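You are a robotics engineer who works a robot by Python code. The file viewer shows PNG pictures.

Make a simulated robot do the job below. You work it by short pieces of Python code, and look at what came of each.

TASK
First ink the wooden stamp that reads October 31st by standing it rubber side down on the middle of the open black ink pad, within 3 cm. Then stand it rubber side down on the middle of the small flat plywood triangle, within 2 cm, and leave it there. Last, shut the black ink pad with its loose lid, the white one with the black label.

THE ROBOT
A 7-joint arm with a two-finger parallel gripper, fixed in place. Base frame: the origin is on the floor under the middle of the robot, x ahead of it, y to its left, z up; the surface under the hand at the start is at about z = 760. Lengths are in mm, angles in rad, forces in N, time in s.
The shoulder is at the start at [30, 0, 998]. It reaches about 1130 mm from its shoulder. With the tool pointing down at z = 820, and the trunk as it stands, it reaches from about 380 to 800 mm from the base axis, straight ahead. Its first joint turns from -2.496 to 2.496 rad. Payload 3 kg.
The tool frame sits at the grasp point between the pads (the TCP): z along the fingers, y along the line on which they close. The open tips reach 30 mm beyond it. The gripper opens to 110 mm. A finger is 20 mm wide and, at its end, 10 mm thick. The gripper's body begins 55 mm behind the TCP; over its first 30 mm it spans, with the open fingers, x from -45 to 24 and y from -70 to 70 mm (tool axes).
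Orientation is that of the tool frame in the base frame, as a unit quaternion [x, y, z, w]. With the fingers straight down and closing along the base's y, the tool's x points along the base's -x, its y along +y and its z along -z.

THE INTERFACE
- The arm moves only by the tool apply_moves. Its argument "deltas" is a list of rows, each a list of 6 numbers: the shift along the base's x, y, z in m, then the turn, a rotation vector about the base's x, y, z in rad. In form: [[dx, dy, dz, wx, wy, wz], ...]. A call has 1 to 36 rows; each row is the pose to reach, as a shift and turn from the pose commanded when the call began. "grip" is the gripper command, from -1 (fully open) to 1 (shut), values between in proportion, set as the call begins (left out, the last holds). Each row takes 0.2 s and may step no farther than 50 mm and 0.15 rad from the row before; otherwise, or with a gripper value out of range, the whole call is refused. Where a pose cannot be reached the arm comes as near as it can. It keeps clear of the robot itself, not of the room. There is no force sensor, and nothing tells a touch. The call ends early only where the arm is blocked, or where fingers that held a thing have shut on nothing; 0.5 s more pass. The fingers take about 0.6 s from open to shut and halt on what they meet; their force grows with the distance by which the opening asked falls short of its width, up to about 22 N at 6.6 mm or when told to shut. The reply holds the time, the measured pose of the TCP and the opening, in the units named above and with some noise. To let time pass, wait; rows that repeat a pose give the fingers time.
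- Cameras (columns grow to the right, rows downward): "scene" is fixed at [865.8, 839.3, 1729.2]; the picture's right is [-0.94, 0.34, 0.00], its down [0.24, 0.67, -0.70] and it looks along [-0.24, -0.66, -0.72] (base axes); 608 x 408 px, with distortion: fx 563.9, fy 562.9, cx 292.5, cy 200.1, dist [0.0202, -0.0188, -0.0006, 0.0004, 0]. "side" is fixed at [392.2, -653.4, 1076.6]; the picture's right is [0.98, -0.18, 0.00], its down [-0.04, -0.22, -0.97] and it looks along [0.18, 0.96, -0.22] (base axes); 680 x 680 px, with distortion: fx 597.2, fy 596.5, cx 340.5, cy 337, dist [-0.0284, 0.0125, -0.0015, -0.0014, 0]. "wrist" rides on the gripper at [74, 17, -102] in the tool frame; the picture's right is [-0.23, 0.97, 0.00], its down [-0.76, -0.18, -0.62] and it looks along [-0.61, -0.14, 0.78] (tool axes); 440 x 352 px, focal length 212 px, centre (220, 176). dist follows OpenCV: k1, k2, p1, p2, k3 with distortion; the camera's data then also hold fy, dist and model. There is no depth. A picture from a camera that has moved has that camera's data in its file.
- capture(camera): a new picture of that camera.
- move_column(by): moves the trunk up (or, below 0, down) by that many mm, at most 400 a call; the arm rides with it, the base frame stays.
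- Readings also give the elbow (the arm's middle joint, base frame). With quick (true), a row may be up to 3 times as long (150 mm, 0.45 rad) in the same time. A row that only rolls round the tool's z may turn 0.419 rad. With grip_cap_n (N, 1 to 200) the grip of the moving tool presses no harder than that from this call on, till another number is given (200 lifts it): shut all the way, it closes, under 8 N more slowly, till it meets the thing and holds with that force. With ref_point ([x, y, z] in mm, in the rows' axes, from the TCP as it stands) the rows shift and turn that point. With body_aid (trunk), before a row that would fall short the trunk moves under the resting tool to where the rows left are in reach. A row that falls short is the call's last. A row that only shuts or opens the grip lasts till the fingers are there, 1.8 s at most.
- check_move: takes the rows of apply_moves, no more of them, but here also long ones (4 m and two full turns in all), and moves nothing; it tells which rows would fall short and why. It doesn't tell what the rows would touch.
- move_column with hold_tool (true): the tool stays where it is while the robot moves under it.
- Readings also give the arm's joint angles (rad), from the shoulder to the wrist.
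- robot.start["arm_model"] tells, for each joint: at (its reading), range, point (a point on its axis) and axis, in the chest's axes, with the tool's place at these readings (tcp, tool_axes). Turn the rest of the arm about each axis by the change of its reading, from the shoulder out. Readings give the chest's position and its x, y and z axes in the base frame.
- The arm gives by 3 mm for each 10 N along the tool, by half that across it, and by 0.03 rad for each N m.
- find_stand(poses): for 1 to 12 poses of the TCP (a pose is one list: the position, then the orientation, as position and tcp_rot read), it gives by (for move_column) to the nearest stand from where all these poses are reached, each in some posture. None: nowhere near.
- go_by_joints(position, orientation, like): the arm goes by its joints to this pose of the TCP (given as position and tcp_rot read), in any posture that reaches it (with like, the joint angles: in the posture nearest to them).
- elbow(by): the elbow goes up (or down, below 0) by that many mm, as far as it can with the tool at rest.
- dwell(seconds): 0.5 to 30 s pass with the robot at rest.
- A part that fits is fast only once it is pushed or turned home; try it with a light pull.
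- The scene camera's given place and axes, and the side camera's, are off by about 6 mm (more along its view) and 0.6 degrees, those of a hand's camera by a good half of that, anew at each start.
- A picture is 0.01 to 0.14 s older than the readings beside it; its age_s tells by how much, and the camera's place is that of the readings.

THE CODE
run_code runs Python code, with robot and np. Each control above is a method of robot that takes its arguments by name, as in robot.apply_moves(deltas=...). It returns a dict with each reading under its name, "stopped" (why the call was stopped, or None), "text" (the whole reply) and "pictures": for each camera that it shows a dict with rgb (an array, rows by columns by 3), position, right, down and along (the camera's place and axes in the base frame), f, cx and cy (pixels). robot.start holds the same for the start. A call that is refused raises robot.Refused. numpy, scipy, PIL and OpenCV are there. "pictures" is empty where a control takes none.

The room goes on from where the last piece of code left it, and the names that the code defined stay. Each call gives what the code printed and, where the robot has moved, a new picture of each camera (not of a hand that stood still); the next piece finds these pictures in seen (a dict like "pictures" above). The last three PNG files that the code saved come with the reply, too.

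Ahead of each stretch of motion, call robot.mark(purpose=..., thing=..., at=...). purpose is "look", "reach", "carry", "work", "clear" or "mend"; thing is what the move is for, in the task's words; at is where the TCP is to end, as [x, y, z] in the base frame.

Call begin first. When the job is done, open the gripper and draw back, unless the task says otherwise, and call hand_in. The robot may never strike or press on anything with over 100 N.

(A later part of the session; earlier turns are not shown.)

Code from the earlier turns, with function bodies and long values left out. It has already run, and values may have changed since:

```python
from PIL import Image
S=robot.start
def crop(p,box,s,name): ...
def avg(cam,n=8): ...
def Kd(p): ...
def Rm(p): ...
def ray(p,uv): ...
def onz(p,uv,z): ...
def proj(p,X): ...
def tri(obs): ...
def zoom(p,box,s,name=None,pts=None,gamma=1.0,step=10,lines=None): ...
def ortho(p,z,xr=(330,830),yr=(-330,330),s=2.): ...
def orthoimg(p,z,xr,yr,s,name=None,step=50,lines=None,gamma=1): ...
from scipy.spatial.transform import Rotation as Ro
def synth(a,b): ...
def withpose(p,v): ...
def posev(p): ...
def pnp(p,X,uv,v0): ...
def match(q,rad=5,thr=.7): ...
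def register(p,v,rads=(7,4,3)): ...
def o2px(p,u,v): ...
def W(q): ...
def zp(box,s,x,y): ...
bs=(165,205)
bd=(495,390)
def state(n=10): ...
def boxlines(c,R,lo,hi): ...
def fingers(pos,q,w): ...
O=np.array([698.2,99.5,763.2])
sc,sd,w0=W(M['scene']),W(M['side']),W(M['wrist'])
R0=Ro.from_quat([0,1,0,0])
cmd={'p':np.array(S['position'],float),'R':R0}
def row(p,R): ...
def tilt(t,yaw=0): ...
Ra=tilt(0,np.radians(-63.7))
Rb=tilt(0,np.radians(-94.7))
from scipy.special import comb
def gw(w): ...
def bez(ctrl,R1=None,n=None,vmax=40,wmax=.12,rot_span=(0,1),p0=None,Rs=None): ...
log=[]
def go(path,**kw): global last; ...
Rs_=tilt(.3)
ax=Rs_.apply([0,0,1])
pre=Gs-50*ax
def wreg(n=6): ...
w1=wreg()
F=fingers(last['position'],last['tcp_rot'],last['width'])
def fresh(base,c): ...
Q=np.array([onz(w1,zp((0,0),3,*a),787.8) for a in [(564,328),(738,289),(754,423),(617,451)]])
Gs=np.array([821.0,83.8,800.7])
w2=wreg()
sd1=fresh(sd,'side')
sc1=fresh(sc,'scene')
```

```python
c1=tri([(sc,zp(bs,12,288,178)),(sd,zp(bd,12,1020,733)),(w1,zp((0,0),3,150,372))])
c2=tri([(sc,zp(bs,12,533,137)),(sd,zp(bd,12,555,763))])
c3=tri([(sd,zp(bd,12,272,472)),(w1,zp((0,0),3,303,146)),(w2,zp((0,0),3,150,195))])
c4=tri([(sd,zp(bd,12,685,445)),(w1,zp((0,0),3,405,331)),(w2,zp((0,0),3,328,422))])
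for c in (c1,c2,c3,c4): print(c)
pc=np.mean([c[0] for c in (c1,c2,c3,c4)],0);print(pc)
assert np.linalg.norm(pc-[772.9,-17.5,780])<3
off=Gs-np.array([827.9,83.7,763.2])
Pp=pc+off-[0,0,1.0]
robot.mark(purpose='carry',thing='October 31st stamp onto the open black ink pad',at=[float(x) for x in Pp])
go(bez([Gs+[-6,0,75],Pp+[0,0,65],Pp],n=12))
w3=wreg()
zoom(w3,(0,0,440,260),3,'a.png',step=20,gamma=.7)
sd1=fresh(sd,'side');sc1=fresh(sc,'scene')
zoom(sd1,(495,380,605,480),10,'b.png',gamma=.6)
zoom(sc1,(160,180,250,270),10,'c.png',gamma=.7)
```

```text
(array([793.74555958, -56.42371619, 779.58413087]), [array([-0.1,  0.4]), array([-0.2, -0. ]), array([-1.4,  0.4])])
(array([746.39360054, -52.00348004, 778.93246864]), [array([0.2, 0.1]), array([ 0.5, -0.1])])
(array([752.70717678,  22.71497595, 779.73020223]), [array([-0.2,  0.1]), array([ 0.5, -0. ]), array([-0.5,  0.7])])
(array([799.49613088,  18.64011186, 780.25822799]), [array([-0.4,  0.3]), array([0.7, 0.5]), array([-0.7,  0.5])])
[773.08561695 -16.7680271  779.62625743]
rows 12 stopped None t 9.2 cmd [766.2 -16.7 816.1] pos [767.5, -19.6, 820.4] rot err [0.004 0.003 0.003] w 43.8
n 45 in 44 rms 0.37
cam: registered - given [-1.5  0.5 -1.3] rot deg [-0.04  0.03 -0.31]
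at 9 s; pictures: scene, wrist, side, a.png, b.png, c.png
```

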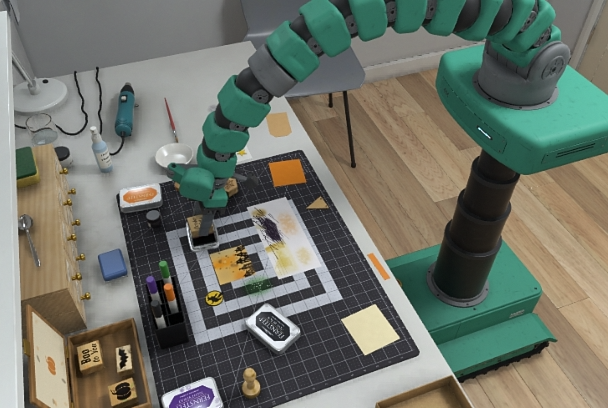

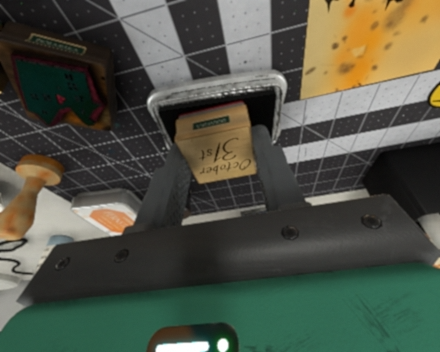

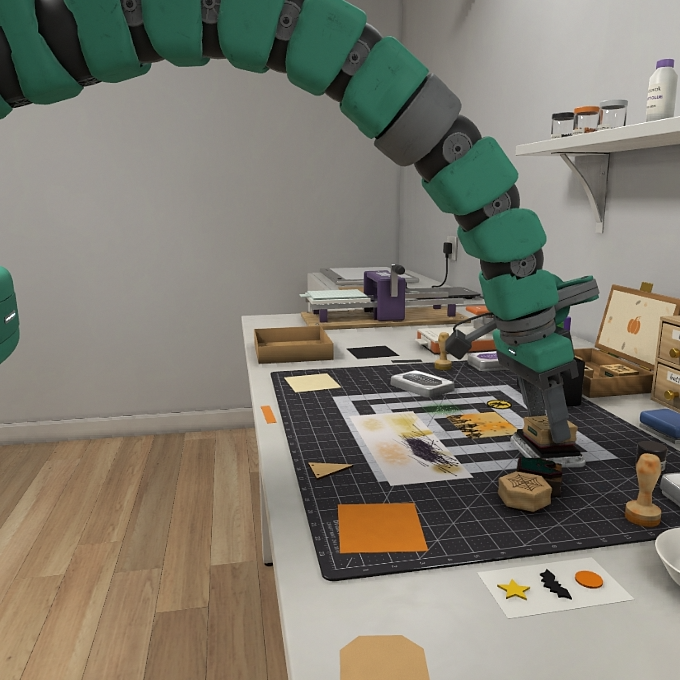

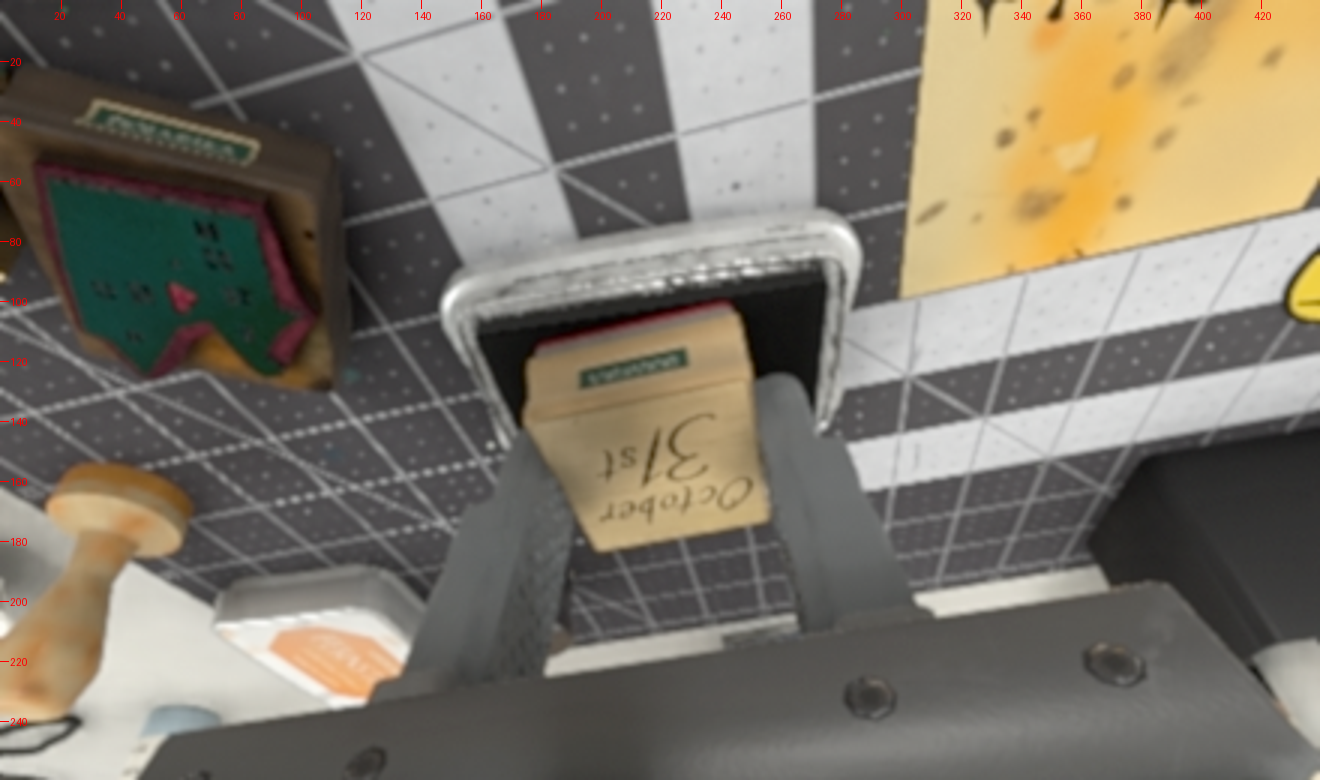

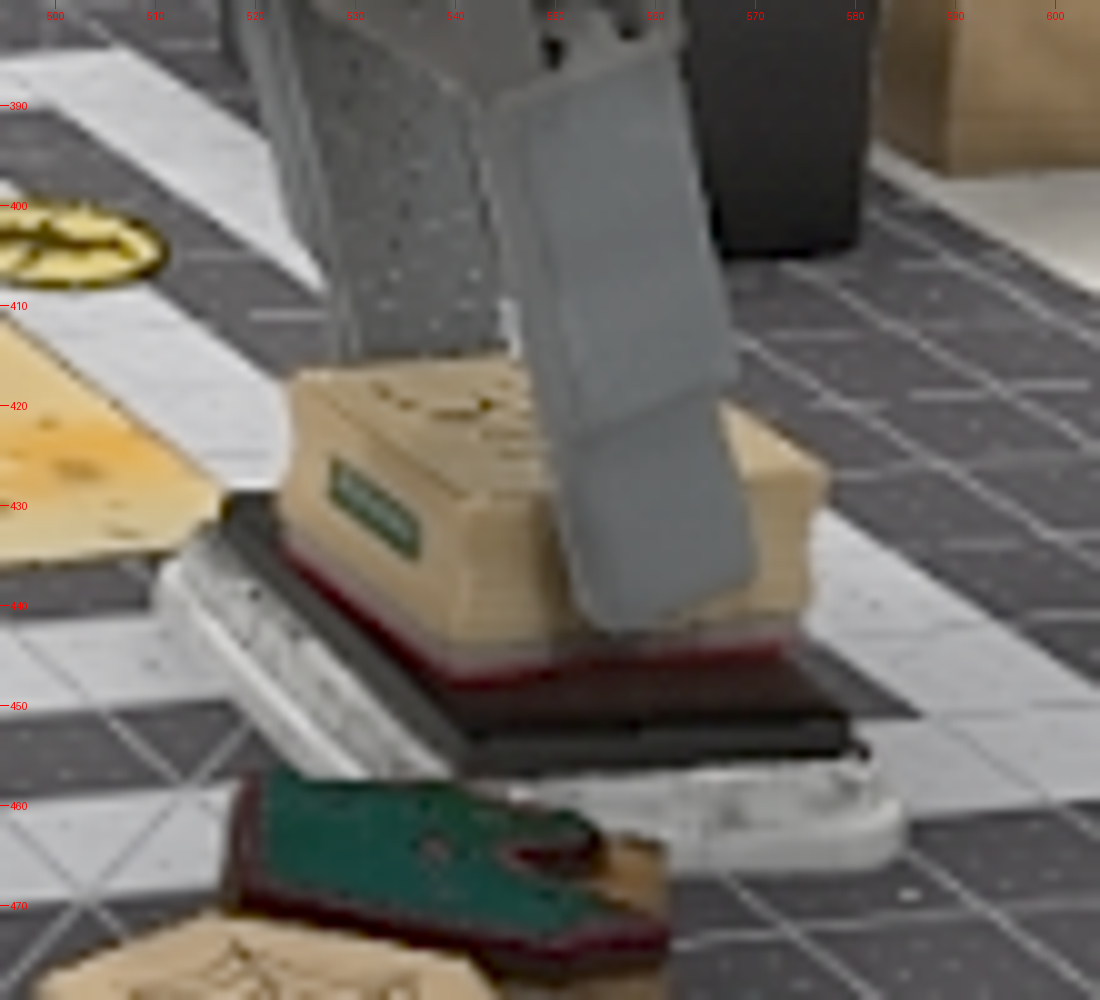

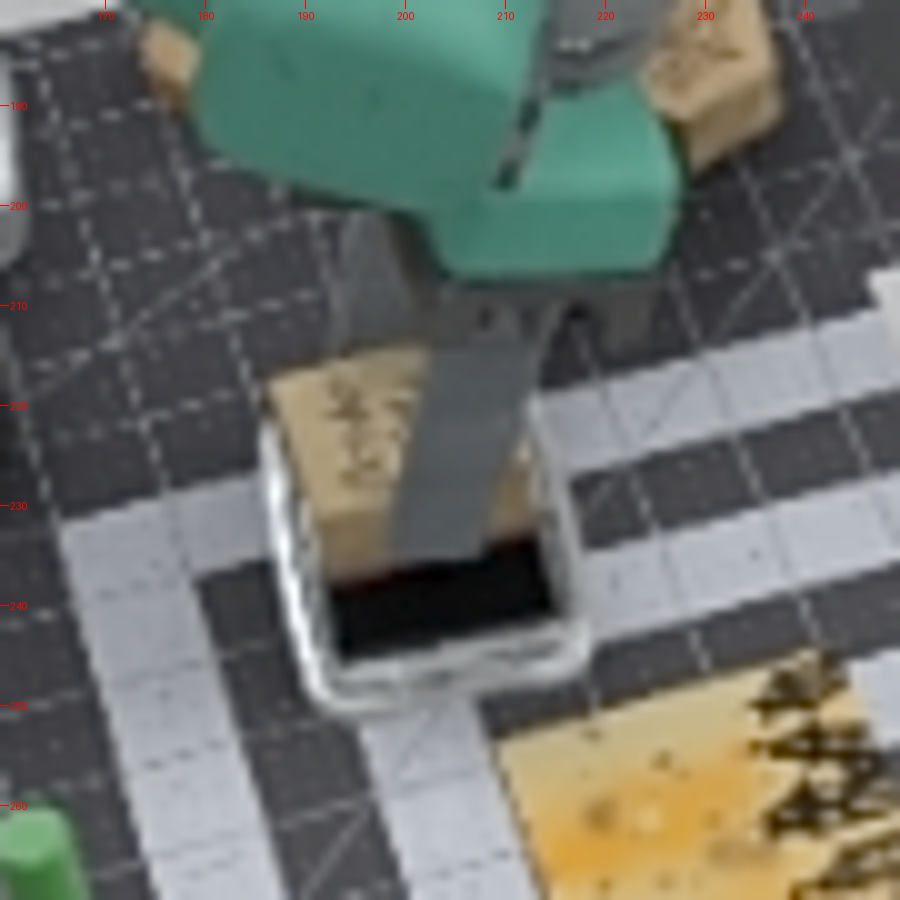

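```python
print(w3['position']-w2['position'])
Pp2=Pp-[0,0,2.0]
robot.mark(purpose='work',thing='ink the October 31st stamp: stand it on the black ink pad',at=[float(x) for x in Pp2])
go(bez([Pp2],n=2))
go([(cmd['p'],cmd['R'])]*6,grip=gw(62))
w4=wreg(); print(w4['position']-w2['position'])
zoom(w4,(0,0,440,260),3,'a.png',step=20,gamma=.7)
sd1=fresh(sd,'side')
zoom(sd1,(495,380,605,480),10,'b.png',gamma=.6)
```

```text
[ -54.89155152 -102.42234577   16.15775305]
rows 2 stopped None t 9.7 cmd [766.2 -16.7 814.1] pos [767.3, -19.5, 820.3] rot err [ 0.002 -0.001  0.002] w 43.8
rows 6 stopped None t 11.3 cmd [766.2 -16.7 814.1] pos [764.3, -18.6, 815.8] rot err [ 0.001 -0.001  0.004] w 62.1
n 43 in 42 rms 0.38
cam: registered - given [-0.1 -1.1 -2. ] rot deg [-0.02 -0.07 -0.29]
[ -56.64863448 -101.36363162   11.19065982]
at 11 s; pictures: scene, wrist, side, a.png, b.png
```

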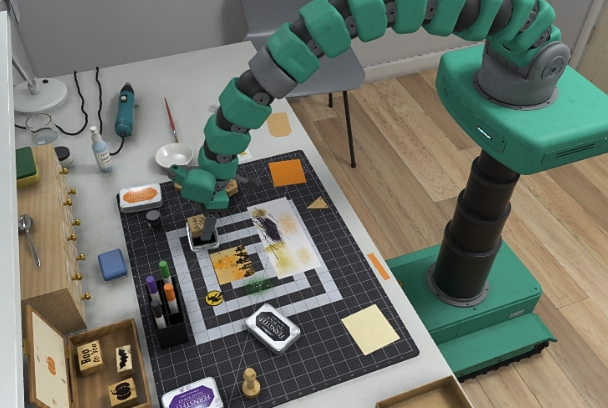

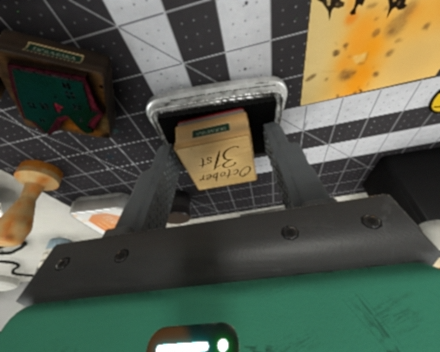

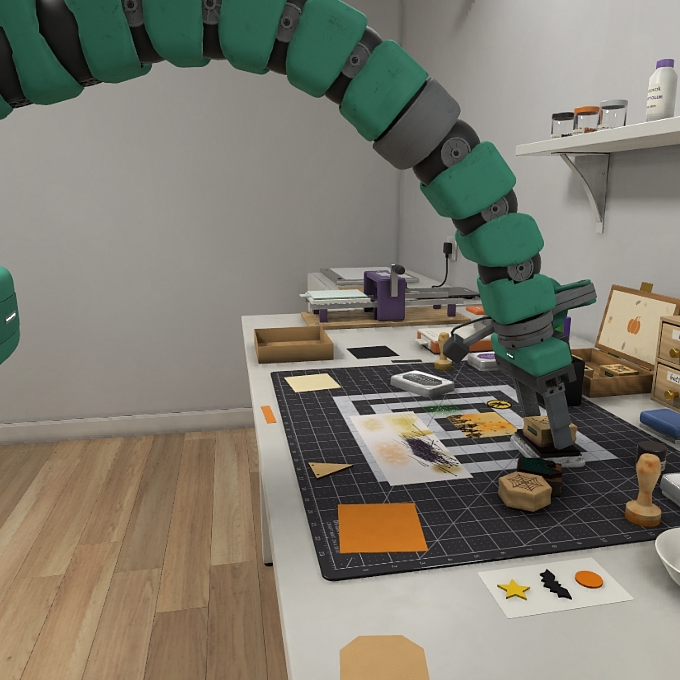

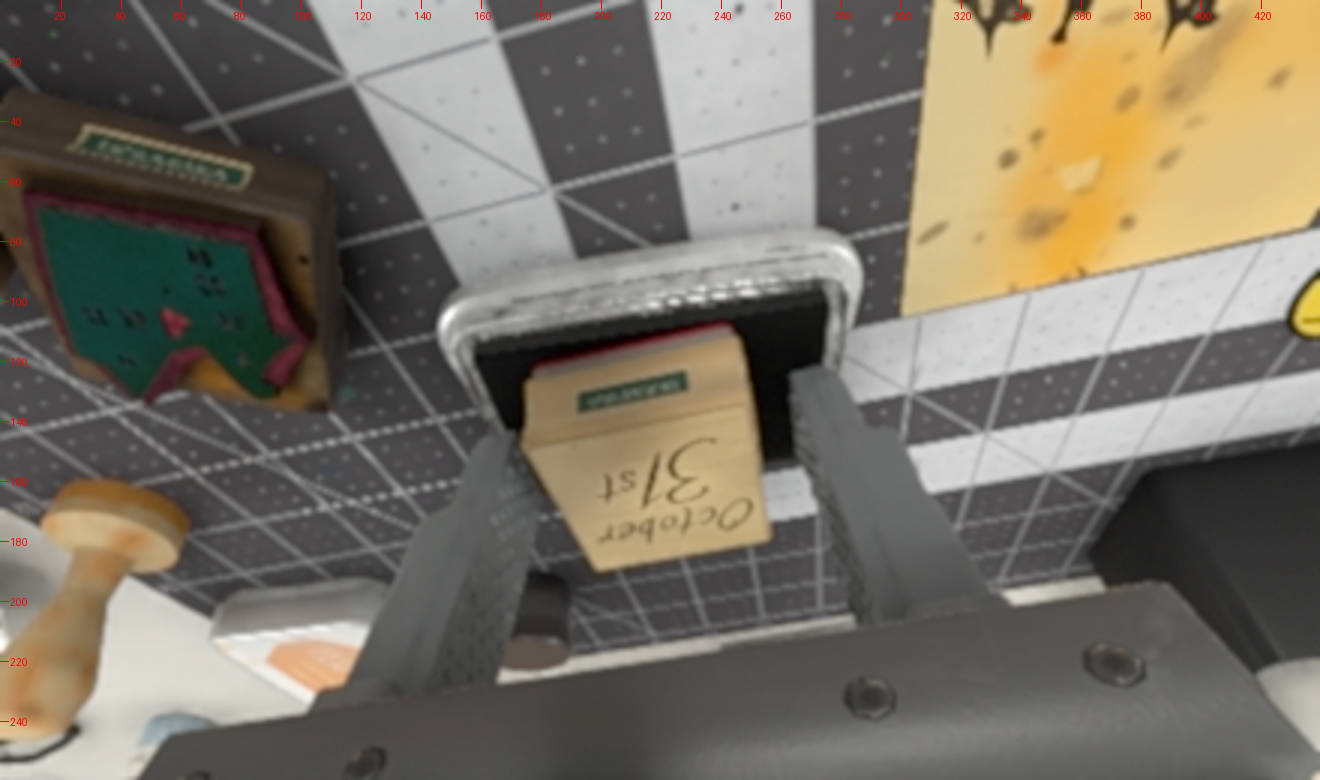

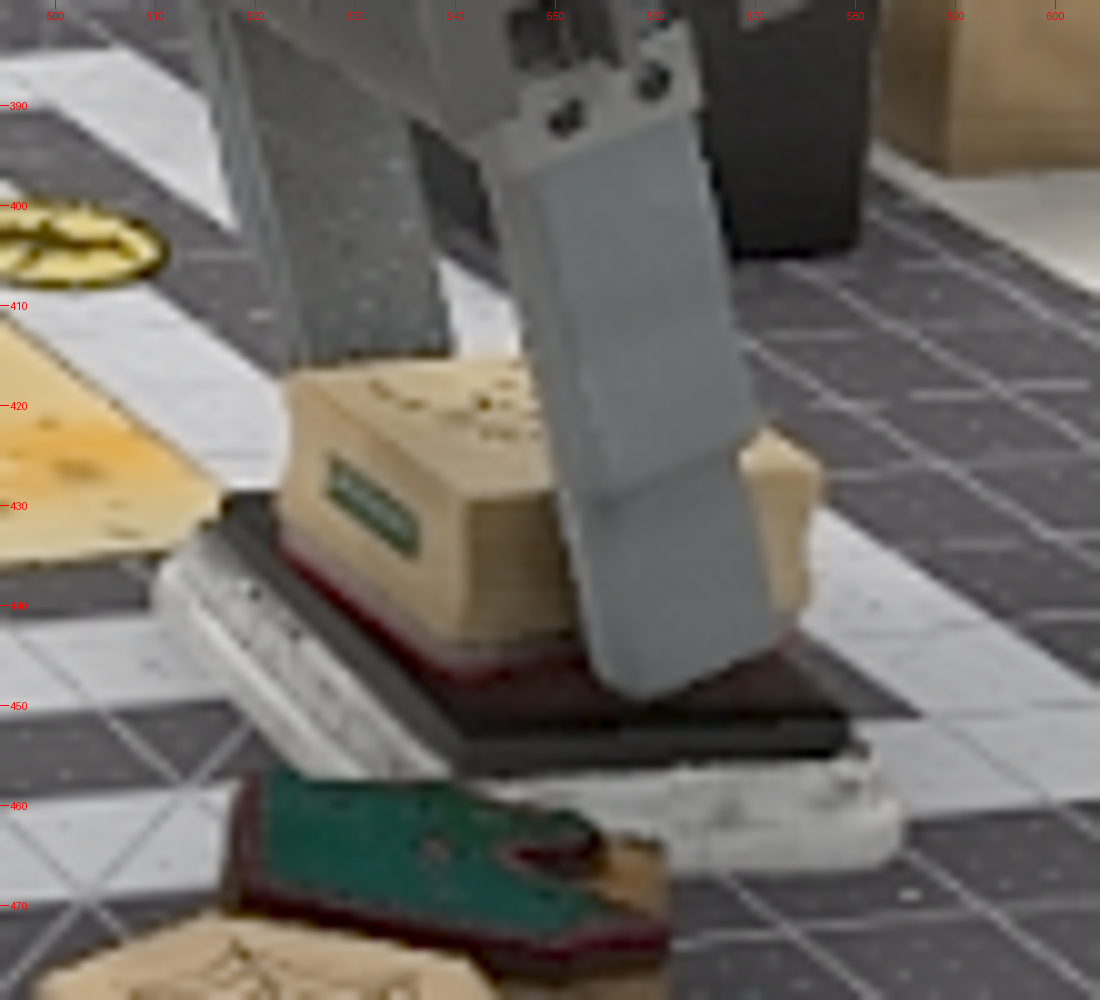

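```python
Q=np.array([onz(w4,zp((0,0),3,*a),804.2) for a in [(524,447),(752,404),(771,540),(596,572)]]);st=Q.mean(0);print(Q.round(1),st,'off pad centre',(st-pc)[:2])
robot.dwell(seconds=0.8)
robot.mark(purpose='reach',thing='inked October 31st stamp',at=[float(x) for x in cmd['p']])
go([(cmd['p'],cmd['R'])],grip=1)
assert 41<last['width']<47
w5=wreg()
T=np.array([493.5,-12.7,766.2])
Pt=cmd['p']+(T-np.array([st[0],st[1],779.6]))+[-1,-1,0.5]
robot.mark(purpose='carry',thing='October 31st stamp onto the small flat plywood triangle',at=[float(x) for x in Pt])
p1=bez([cmd['p']+[0,0,80],Pt+[0,0,95],Pt+[0,0,3]],n=15)
go(p1+[(Pt,cmd['R'])])
w6=wreg(); print(w6['position']-w5['position'], 'stamp now',st+w6['position']-w5['position'])
zoom(w6,(0,0,440,260),3,'a.png',step=20,gamma=.7)
sd1=fresh(sd,'side');sc1=fresh(sc,'scene')
zoom(sd1,(280,400,380,500),10,'b.png',gamma=.6)
zoom(sc1,(280,150,360,230),10,'c.png',gamma=.7)
```

```text
[[749.5 -41.1 804.2]
 [750.4   3.5 804.2]
 [798.2   3.7 804.2]
 [799.1 -41.6 804.2]] [774.30516776 -18.87558154 804.2       ] off pad centre [ 1.21955082 -2.10755443]
rows 1 stopped None t 13.2 cmd [766.2 -16.7 814.1] pos [764.4, -17.7, 816.0] rot err [ 0.003 -0.003  0.005] w 44.0
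n 43 in 42 rms 0.36
cam: registered - given [-0.7  0.5 -1. ] rot deg [ 0.03 -0.14 -0.38]
rows 16 stopped None t 16.8 cmd [484.4 -11.5 801.2] pos [483.2, -13.7, 802.5] rot err [ 0.001 -0.001  0.004] w 44.0
n 36 in 29 rms 0.46
cam: registered - given [-1.  -0.2 -0.6] rot deg [-0.02  0.03 -0.1 ]
[-281.6426447     4.84215077  -13.02535357] stamp now [492.66252306 -14.03343077 791.17464643]
at 17 s; pictures: scene, wrist, side, a.png, b.png, c.png
```

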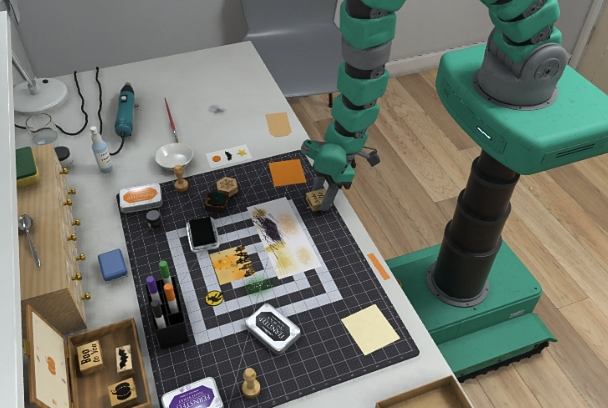

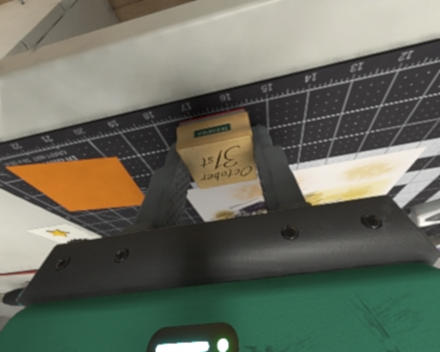

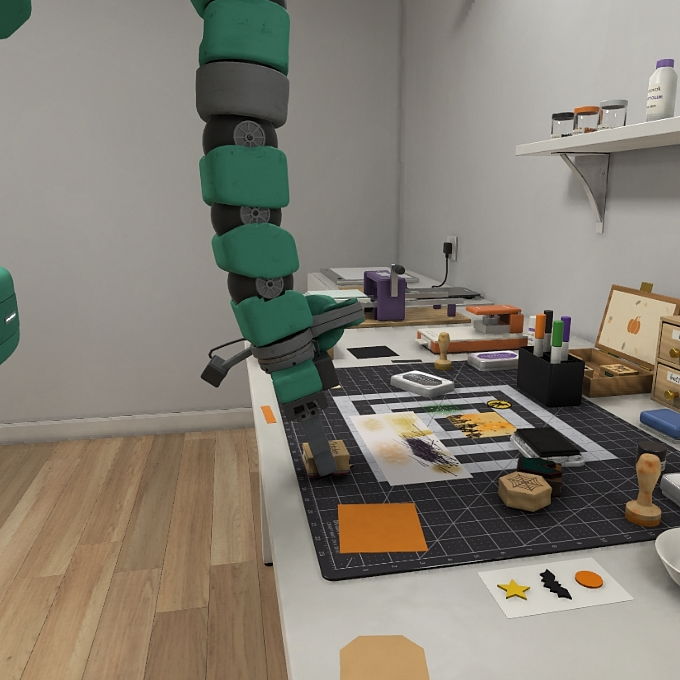

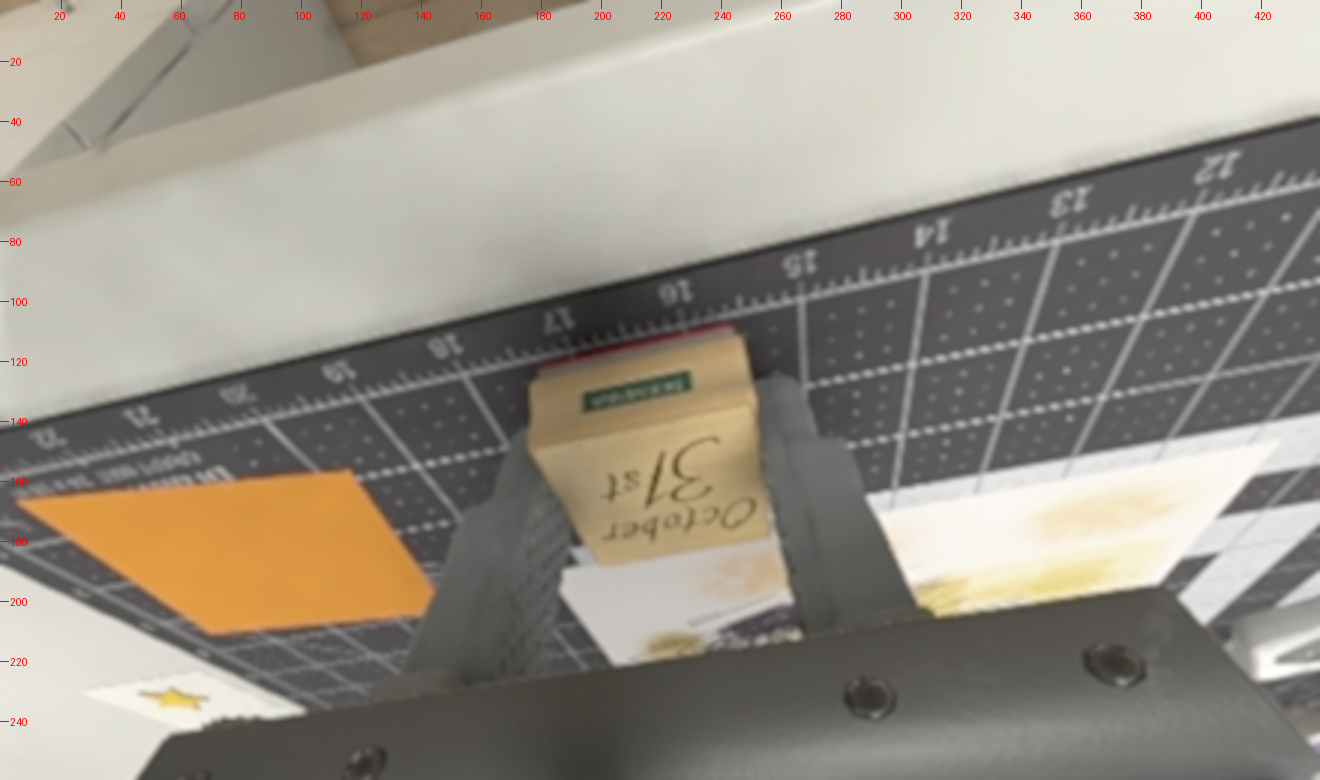

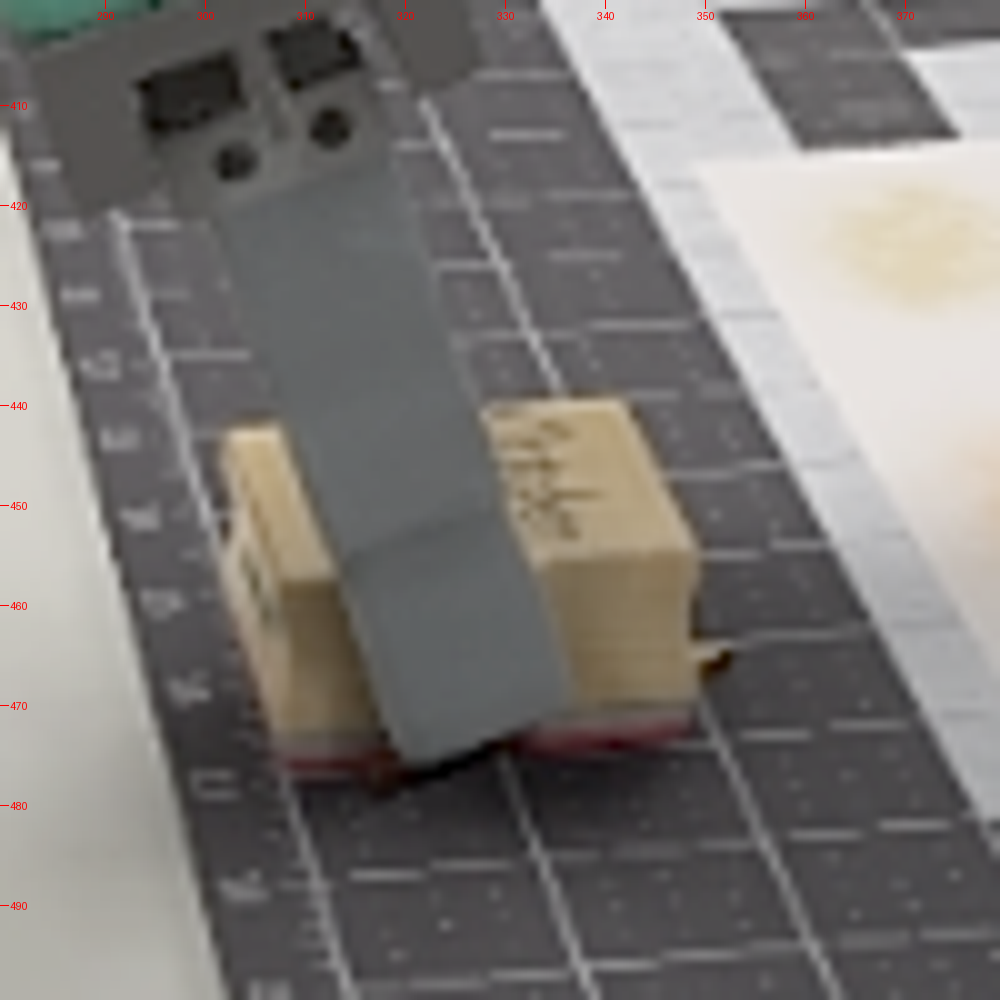

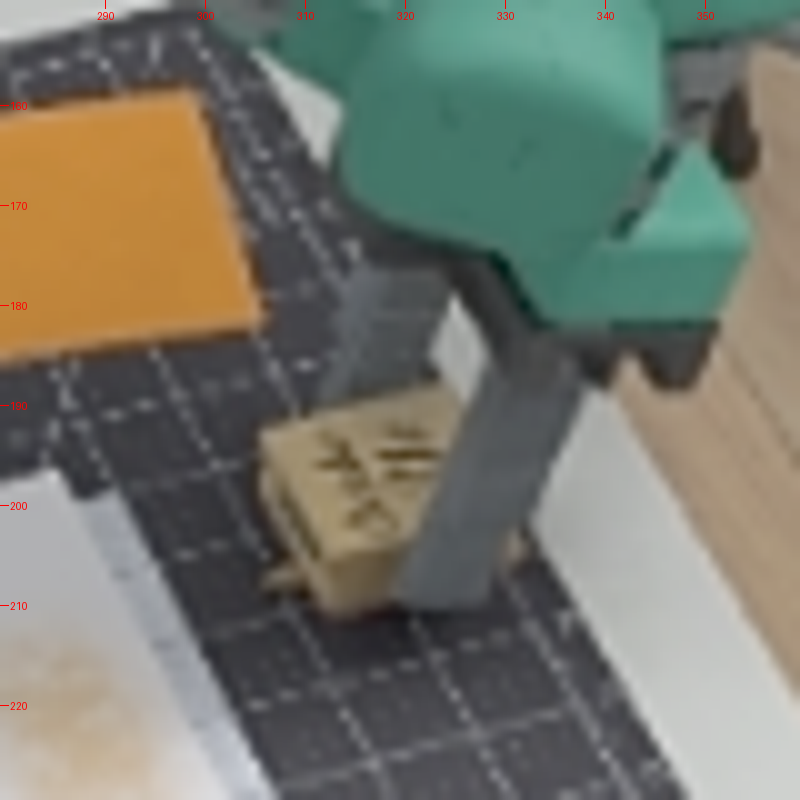

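```python
def rrect(cx,cy,yaw,wx,wy,r,z,n=7):
    pts=[]
    for k,(sx,sy) in enumerate([(1,1),(-1,1),(-1,-1),(1,-1)]):
        for a in np.linspace(k*np.pi/2,(k+1)*np.pi/2,n):
            pts.append([sx*(wx/2-r)+r*np.cos(a),sy*(wy/2-r)+r*np.sin(a)])
    pts.append(pts[0]); pts=np.array(pts); c,s=np.cos(np.radians(yaw)),np.sin(np.radians(yaw))
    return np.c_[pts@np.array([[c,s],[-s,c]])+[cx,cy],np.full(len(pts),z)]
def stack(ims,name):
    w=max(i.width for i in ims);h=sum(i.height for i in ims);o=Image.new('RGB',(w,h));y=0
    for i in ims:o.paste(i,(0,y));y+=i.height
    o.save(name)
L=[rrect(703.3,271.3,26.3,69,99,8,763.2),rrect(703.3,271.3,26.3,67,97,7,777)]
stack([zoom(sc,(235,295,310,362),10,lines=[proj(sc,l) for l in L]),zoom(sd,(380,360,465,405),10,lines=[proj(sd,l) for l in L]),zoom(w0,(365,50,440,130),6,lines=[proj(w0,l) for l in L])],'a.png')
B=[rrect(773.1,-16.8,-4.6,67,97,8,763.2),rrect(773.1,-16.8,-4.6,67,97,8,768),rrect(773.1,-16.8,-4.6,47.3,75,.1,779.6)]
stack([zoom(w1,(0,10,170,140),6,lines=[proj(w1,l) for l in B],gamma=.7),zoom(w3,(135,55,305,160),6,lines=[proj(w3,l) for l in B],gamma=.7)],'b.png')
stack([zoom(sd1,(500,420,595,475),12,lines=[proj(sd,l) for l in B],gamma=.7),zoom(sc1,(175,208,230,258),12,lines=[proj(sc,l) for l in B],gamma=.7)],'c.png')
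```

```text
at 17 s; pictures: a.png, b.png, c.png
```

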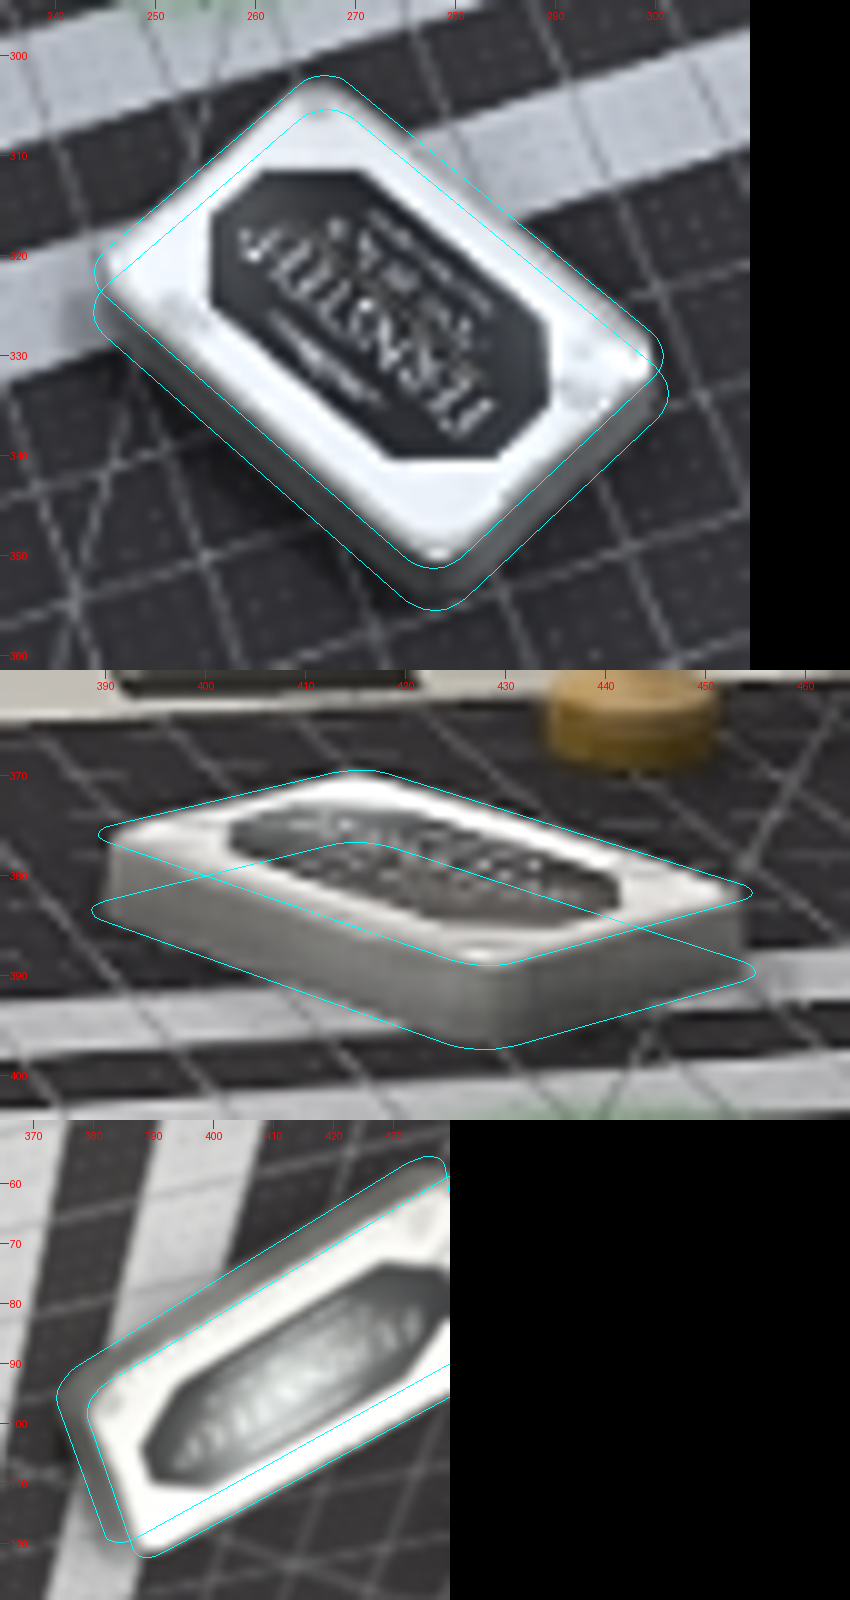

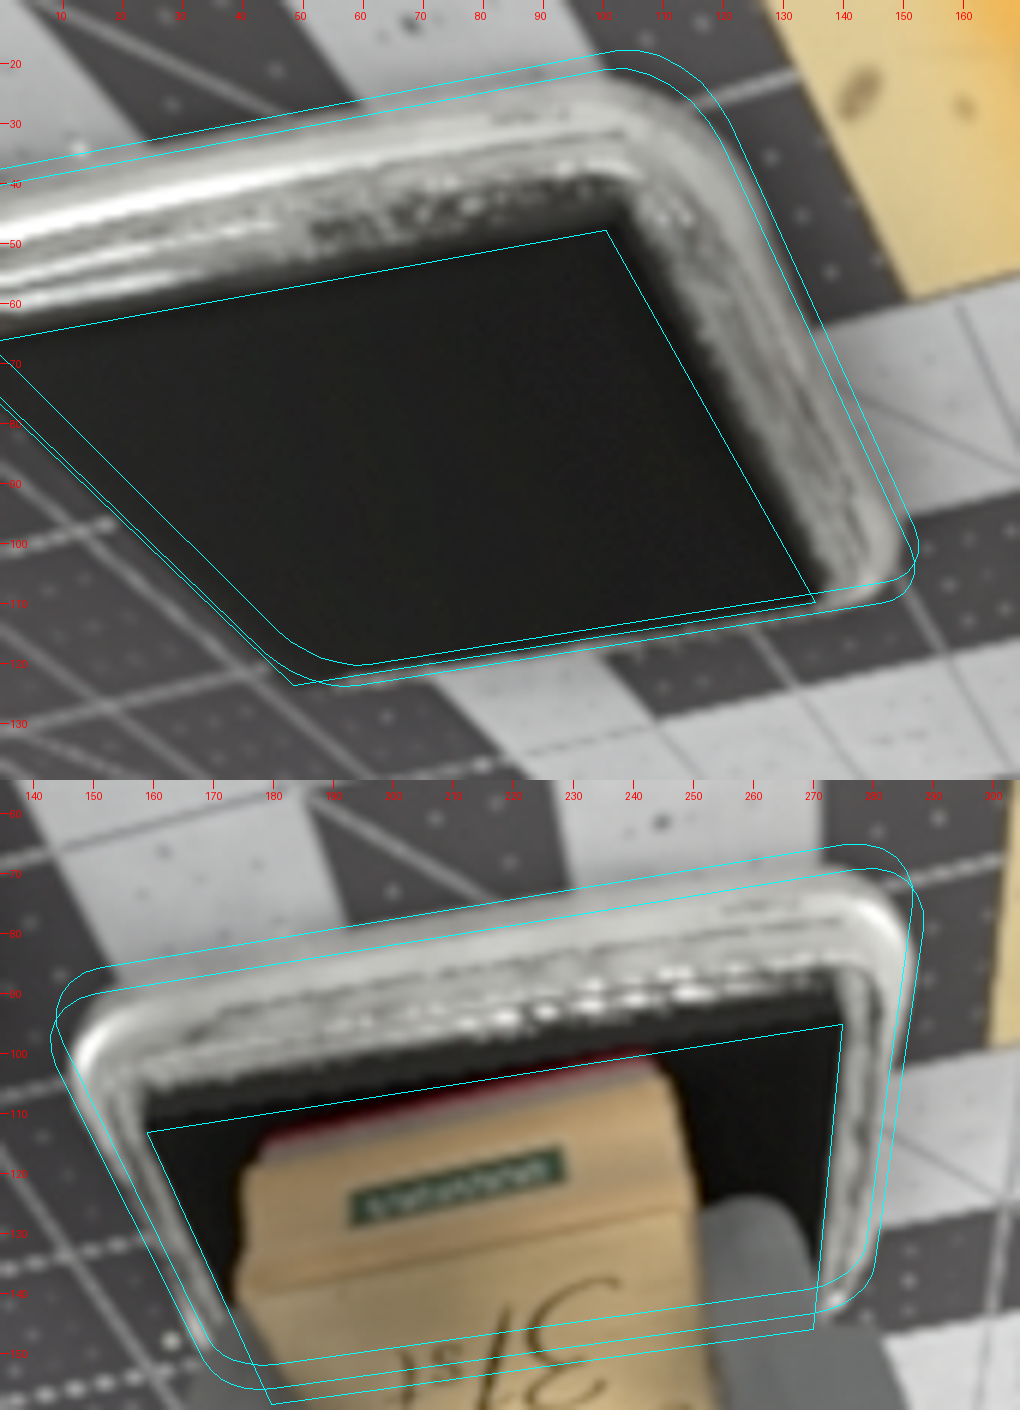

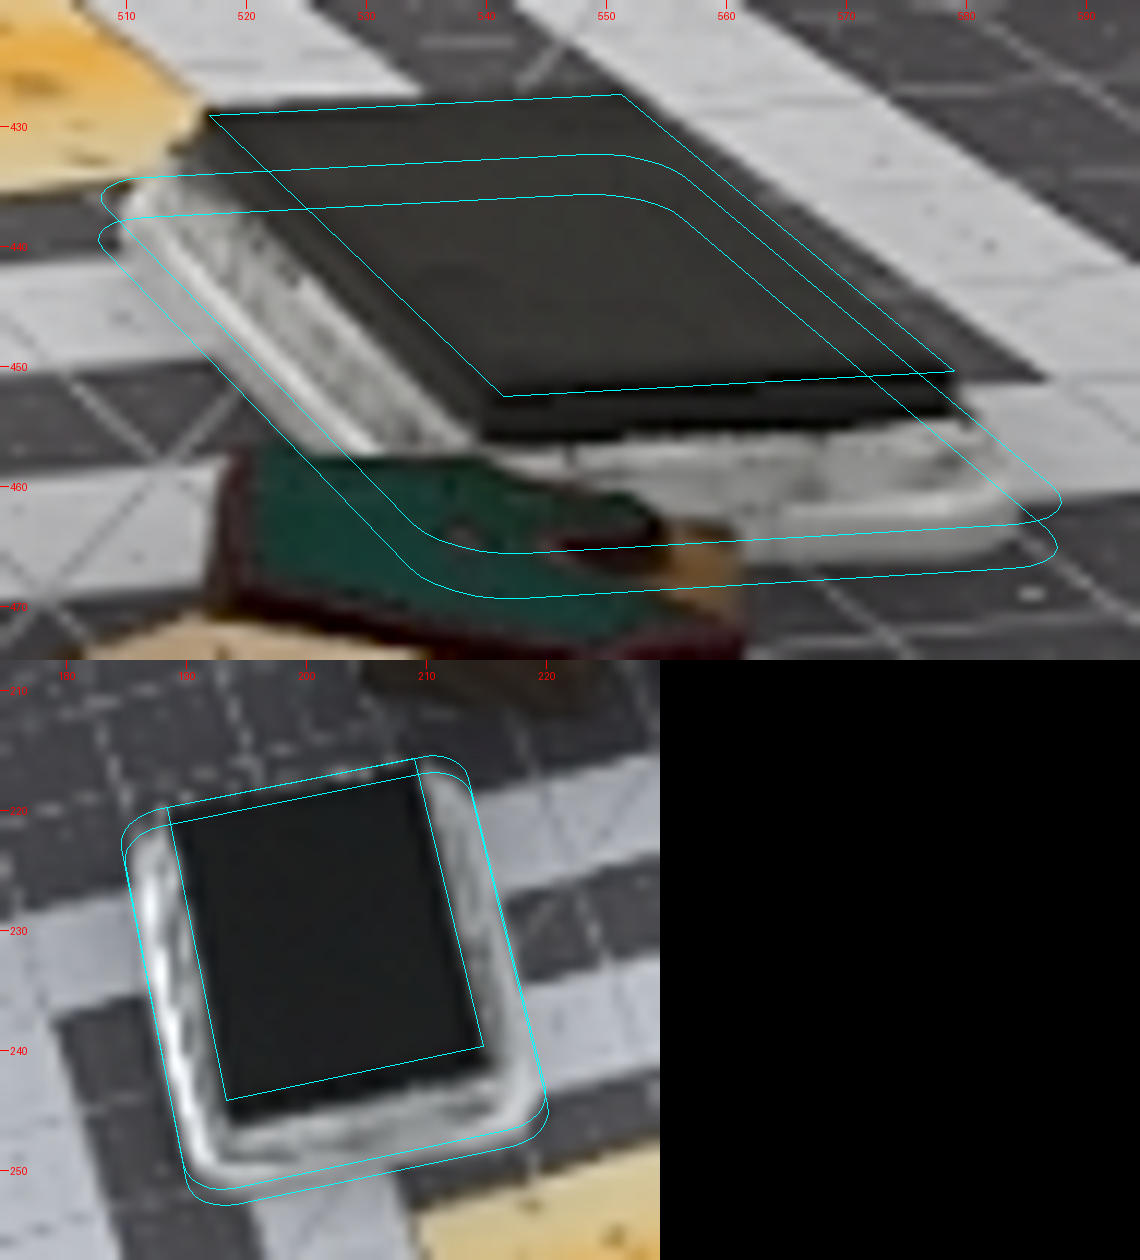

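```python
up=cmd['p']+[-4,0,45]
robot.mark(purpose='clear',thing='October 31st stamp on the plywood triangle',at=[float(x) for x in up])
go([(cmd['p'],cmd['R'])]*2+bez([up],n=3),grip=gw(88))
Ra=tilt(0,np.radians(-63.7))
Gl=np.array([703.3,271.3,796.5])
robot.mark(purpose='reach',thing='loose white lid with the black label',at=[float(x) for x in Gl])
go(bez([up+[30,40,70],Gl+[0,0,130],Gl+[0,0,42]],Ra,rot_span=(0.05,.9),wmax=.135))
w7=wreg()
L=[rrect(703.3,271.3,26.3,66,96,8,763.2),rrect(703.3,271.3,26.3,65,95,7,776.5)]
zoom(w7,(110,20,330,190),6,'a.png',gamma=1,lines=[proj(w7,l) for l in L])
sd1=fresh(sd,'side');sc1=fresh(sc,'scene')
F=fingers(last['position'],last['tcp_rot'],last['width'])
zoom(sd1,(290,300,480,490),6,'b.png',gamma=.7,lines=[proj(sd,l) for l in F])
orthoimg(w7,777.5,(640,770),(205,335),7,'c.png',step=10)
```

```text
rows 5 stopped None t 18.7 cmd [480.4 -11.5 846.2] pos [478.4, -12.2, 847.5] rot err [ 0.003 -0.001  0.005] w 87.4
rows 15 stopped None t 22.0 cmd [703.3 271.3 838.5] pos [701.7, 271.4, 840.5] rot err [ 0.001  0.002 -0.003] w 87.4
n 69 in 67 rms 0.36
cam: registered - given [-1.   0.1 -1.2] rot deg [-0.16  0.06 -0.21]
at 22 s; pictures: scene, wrist, side, a.png, b.png, c.png
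```

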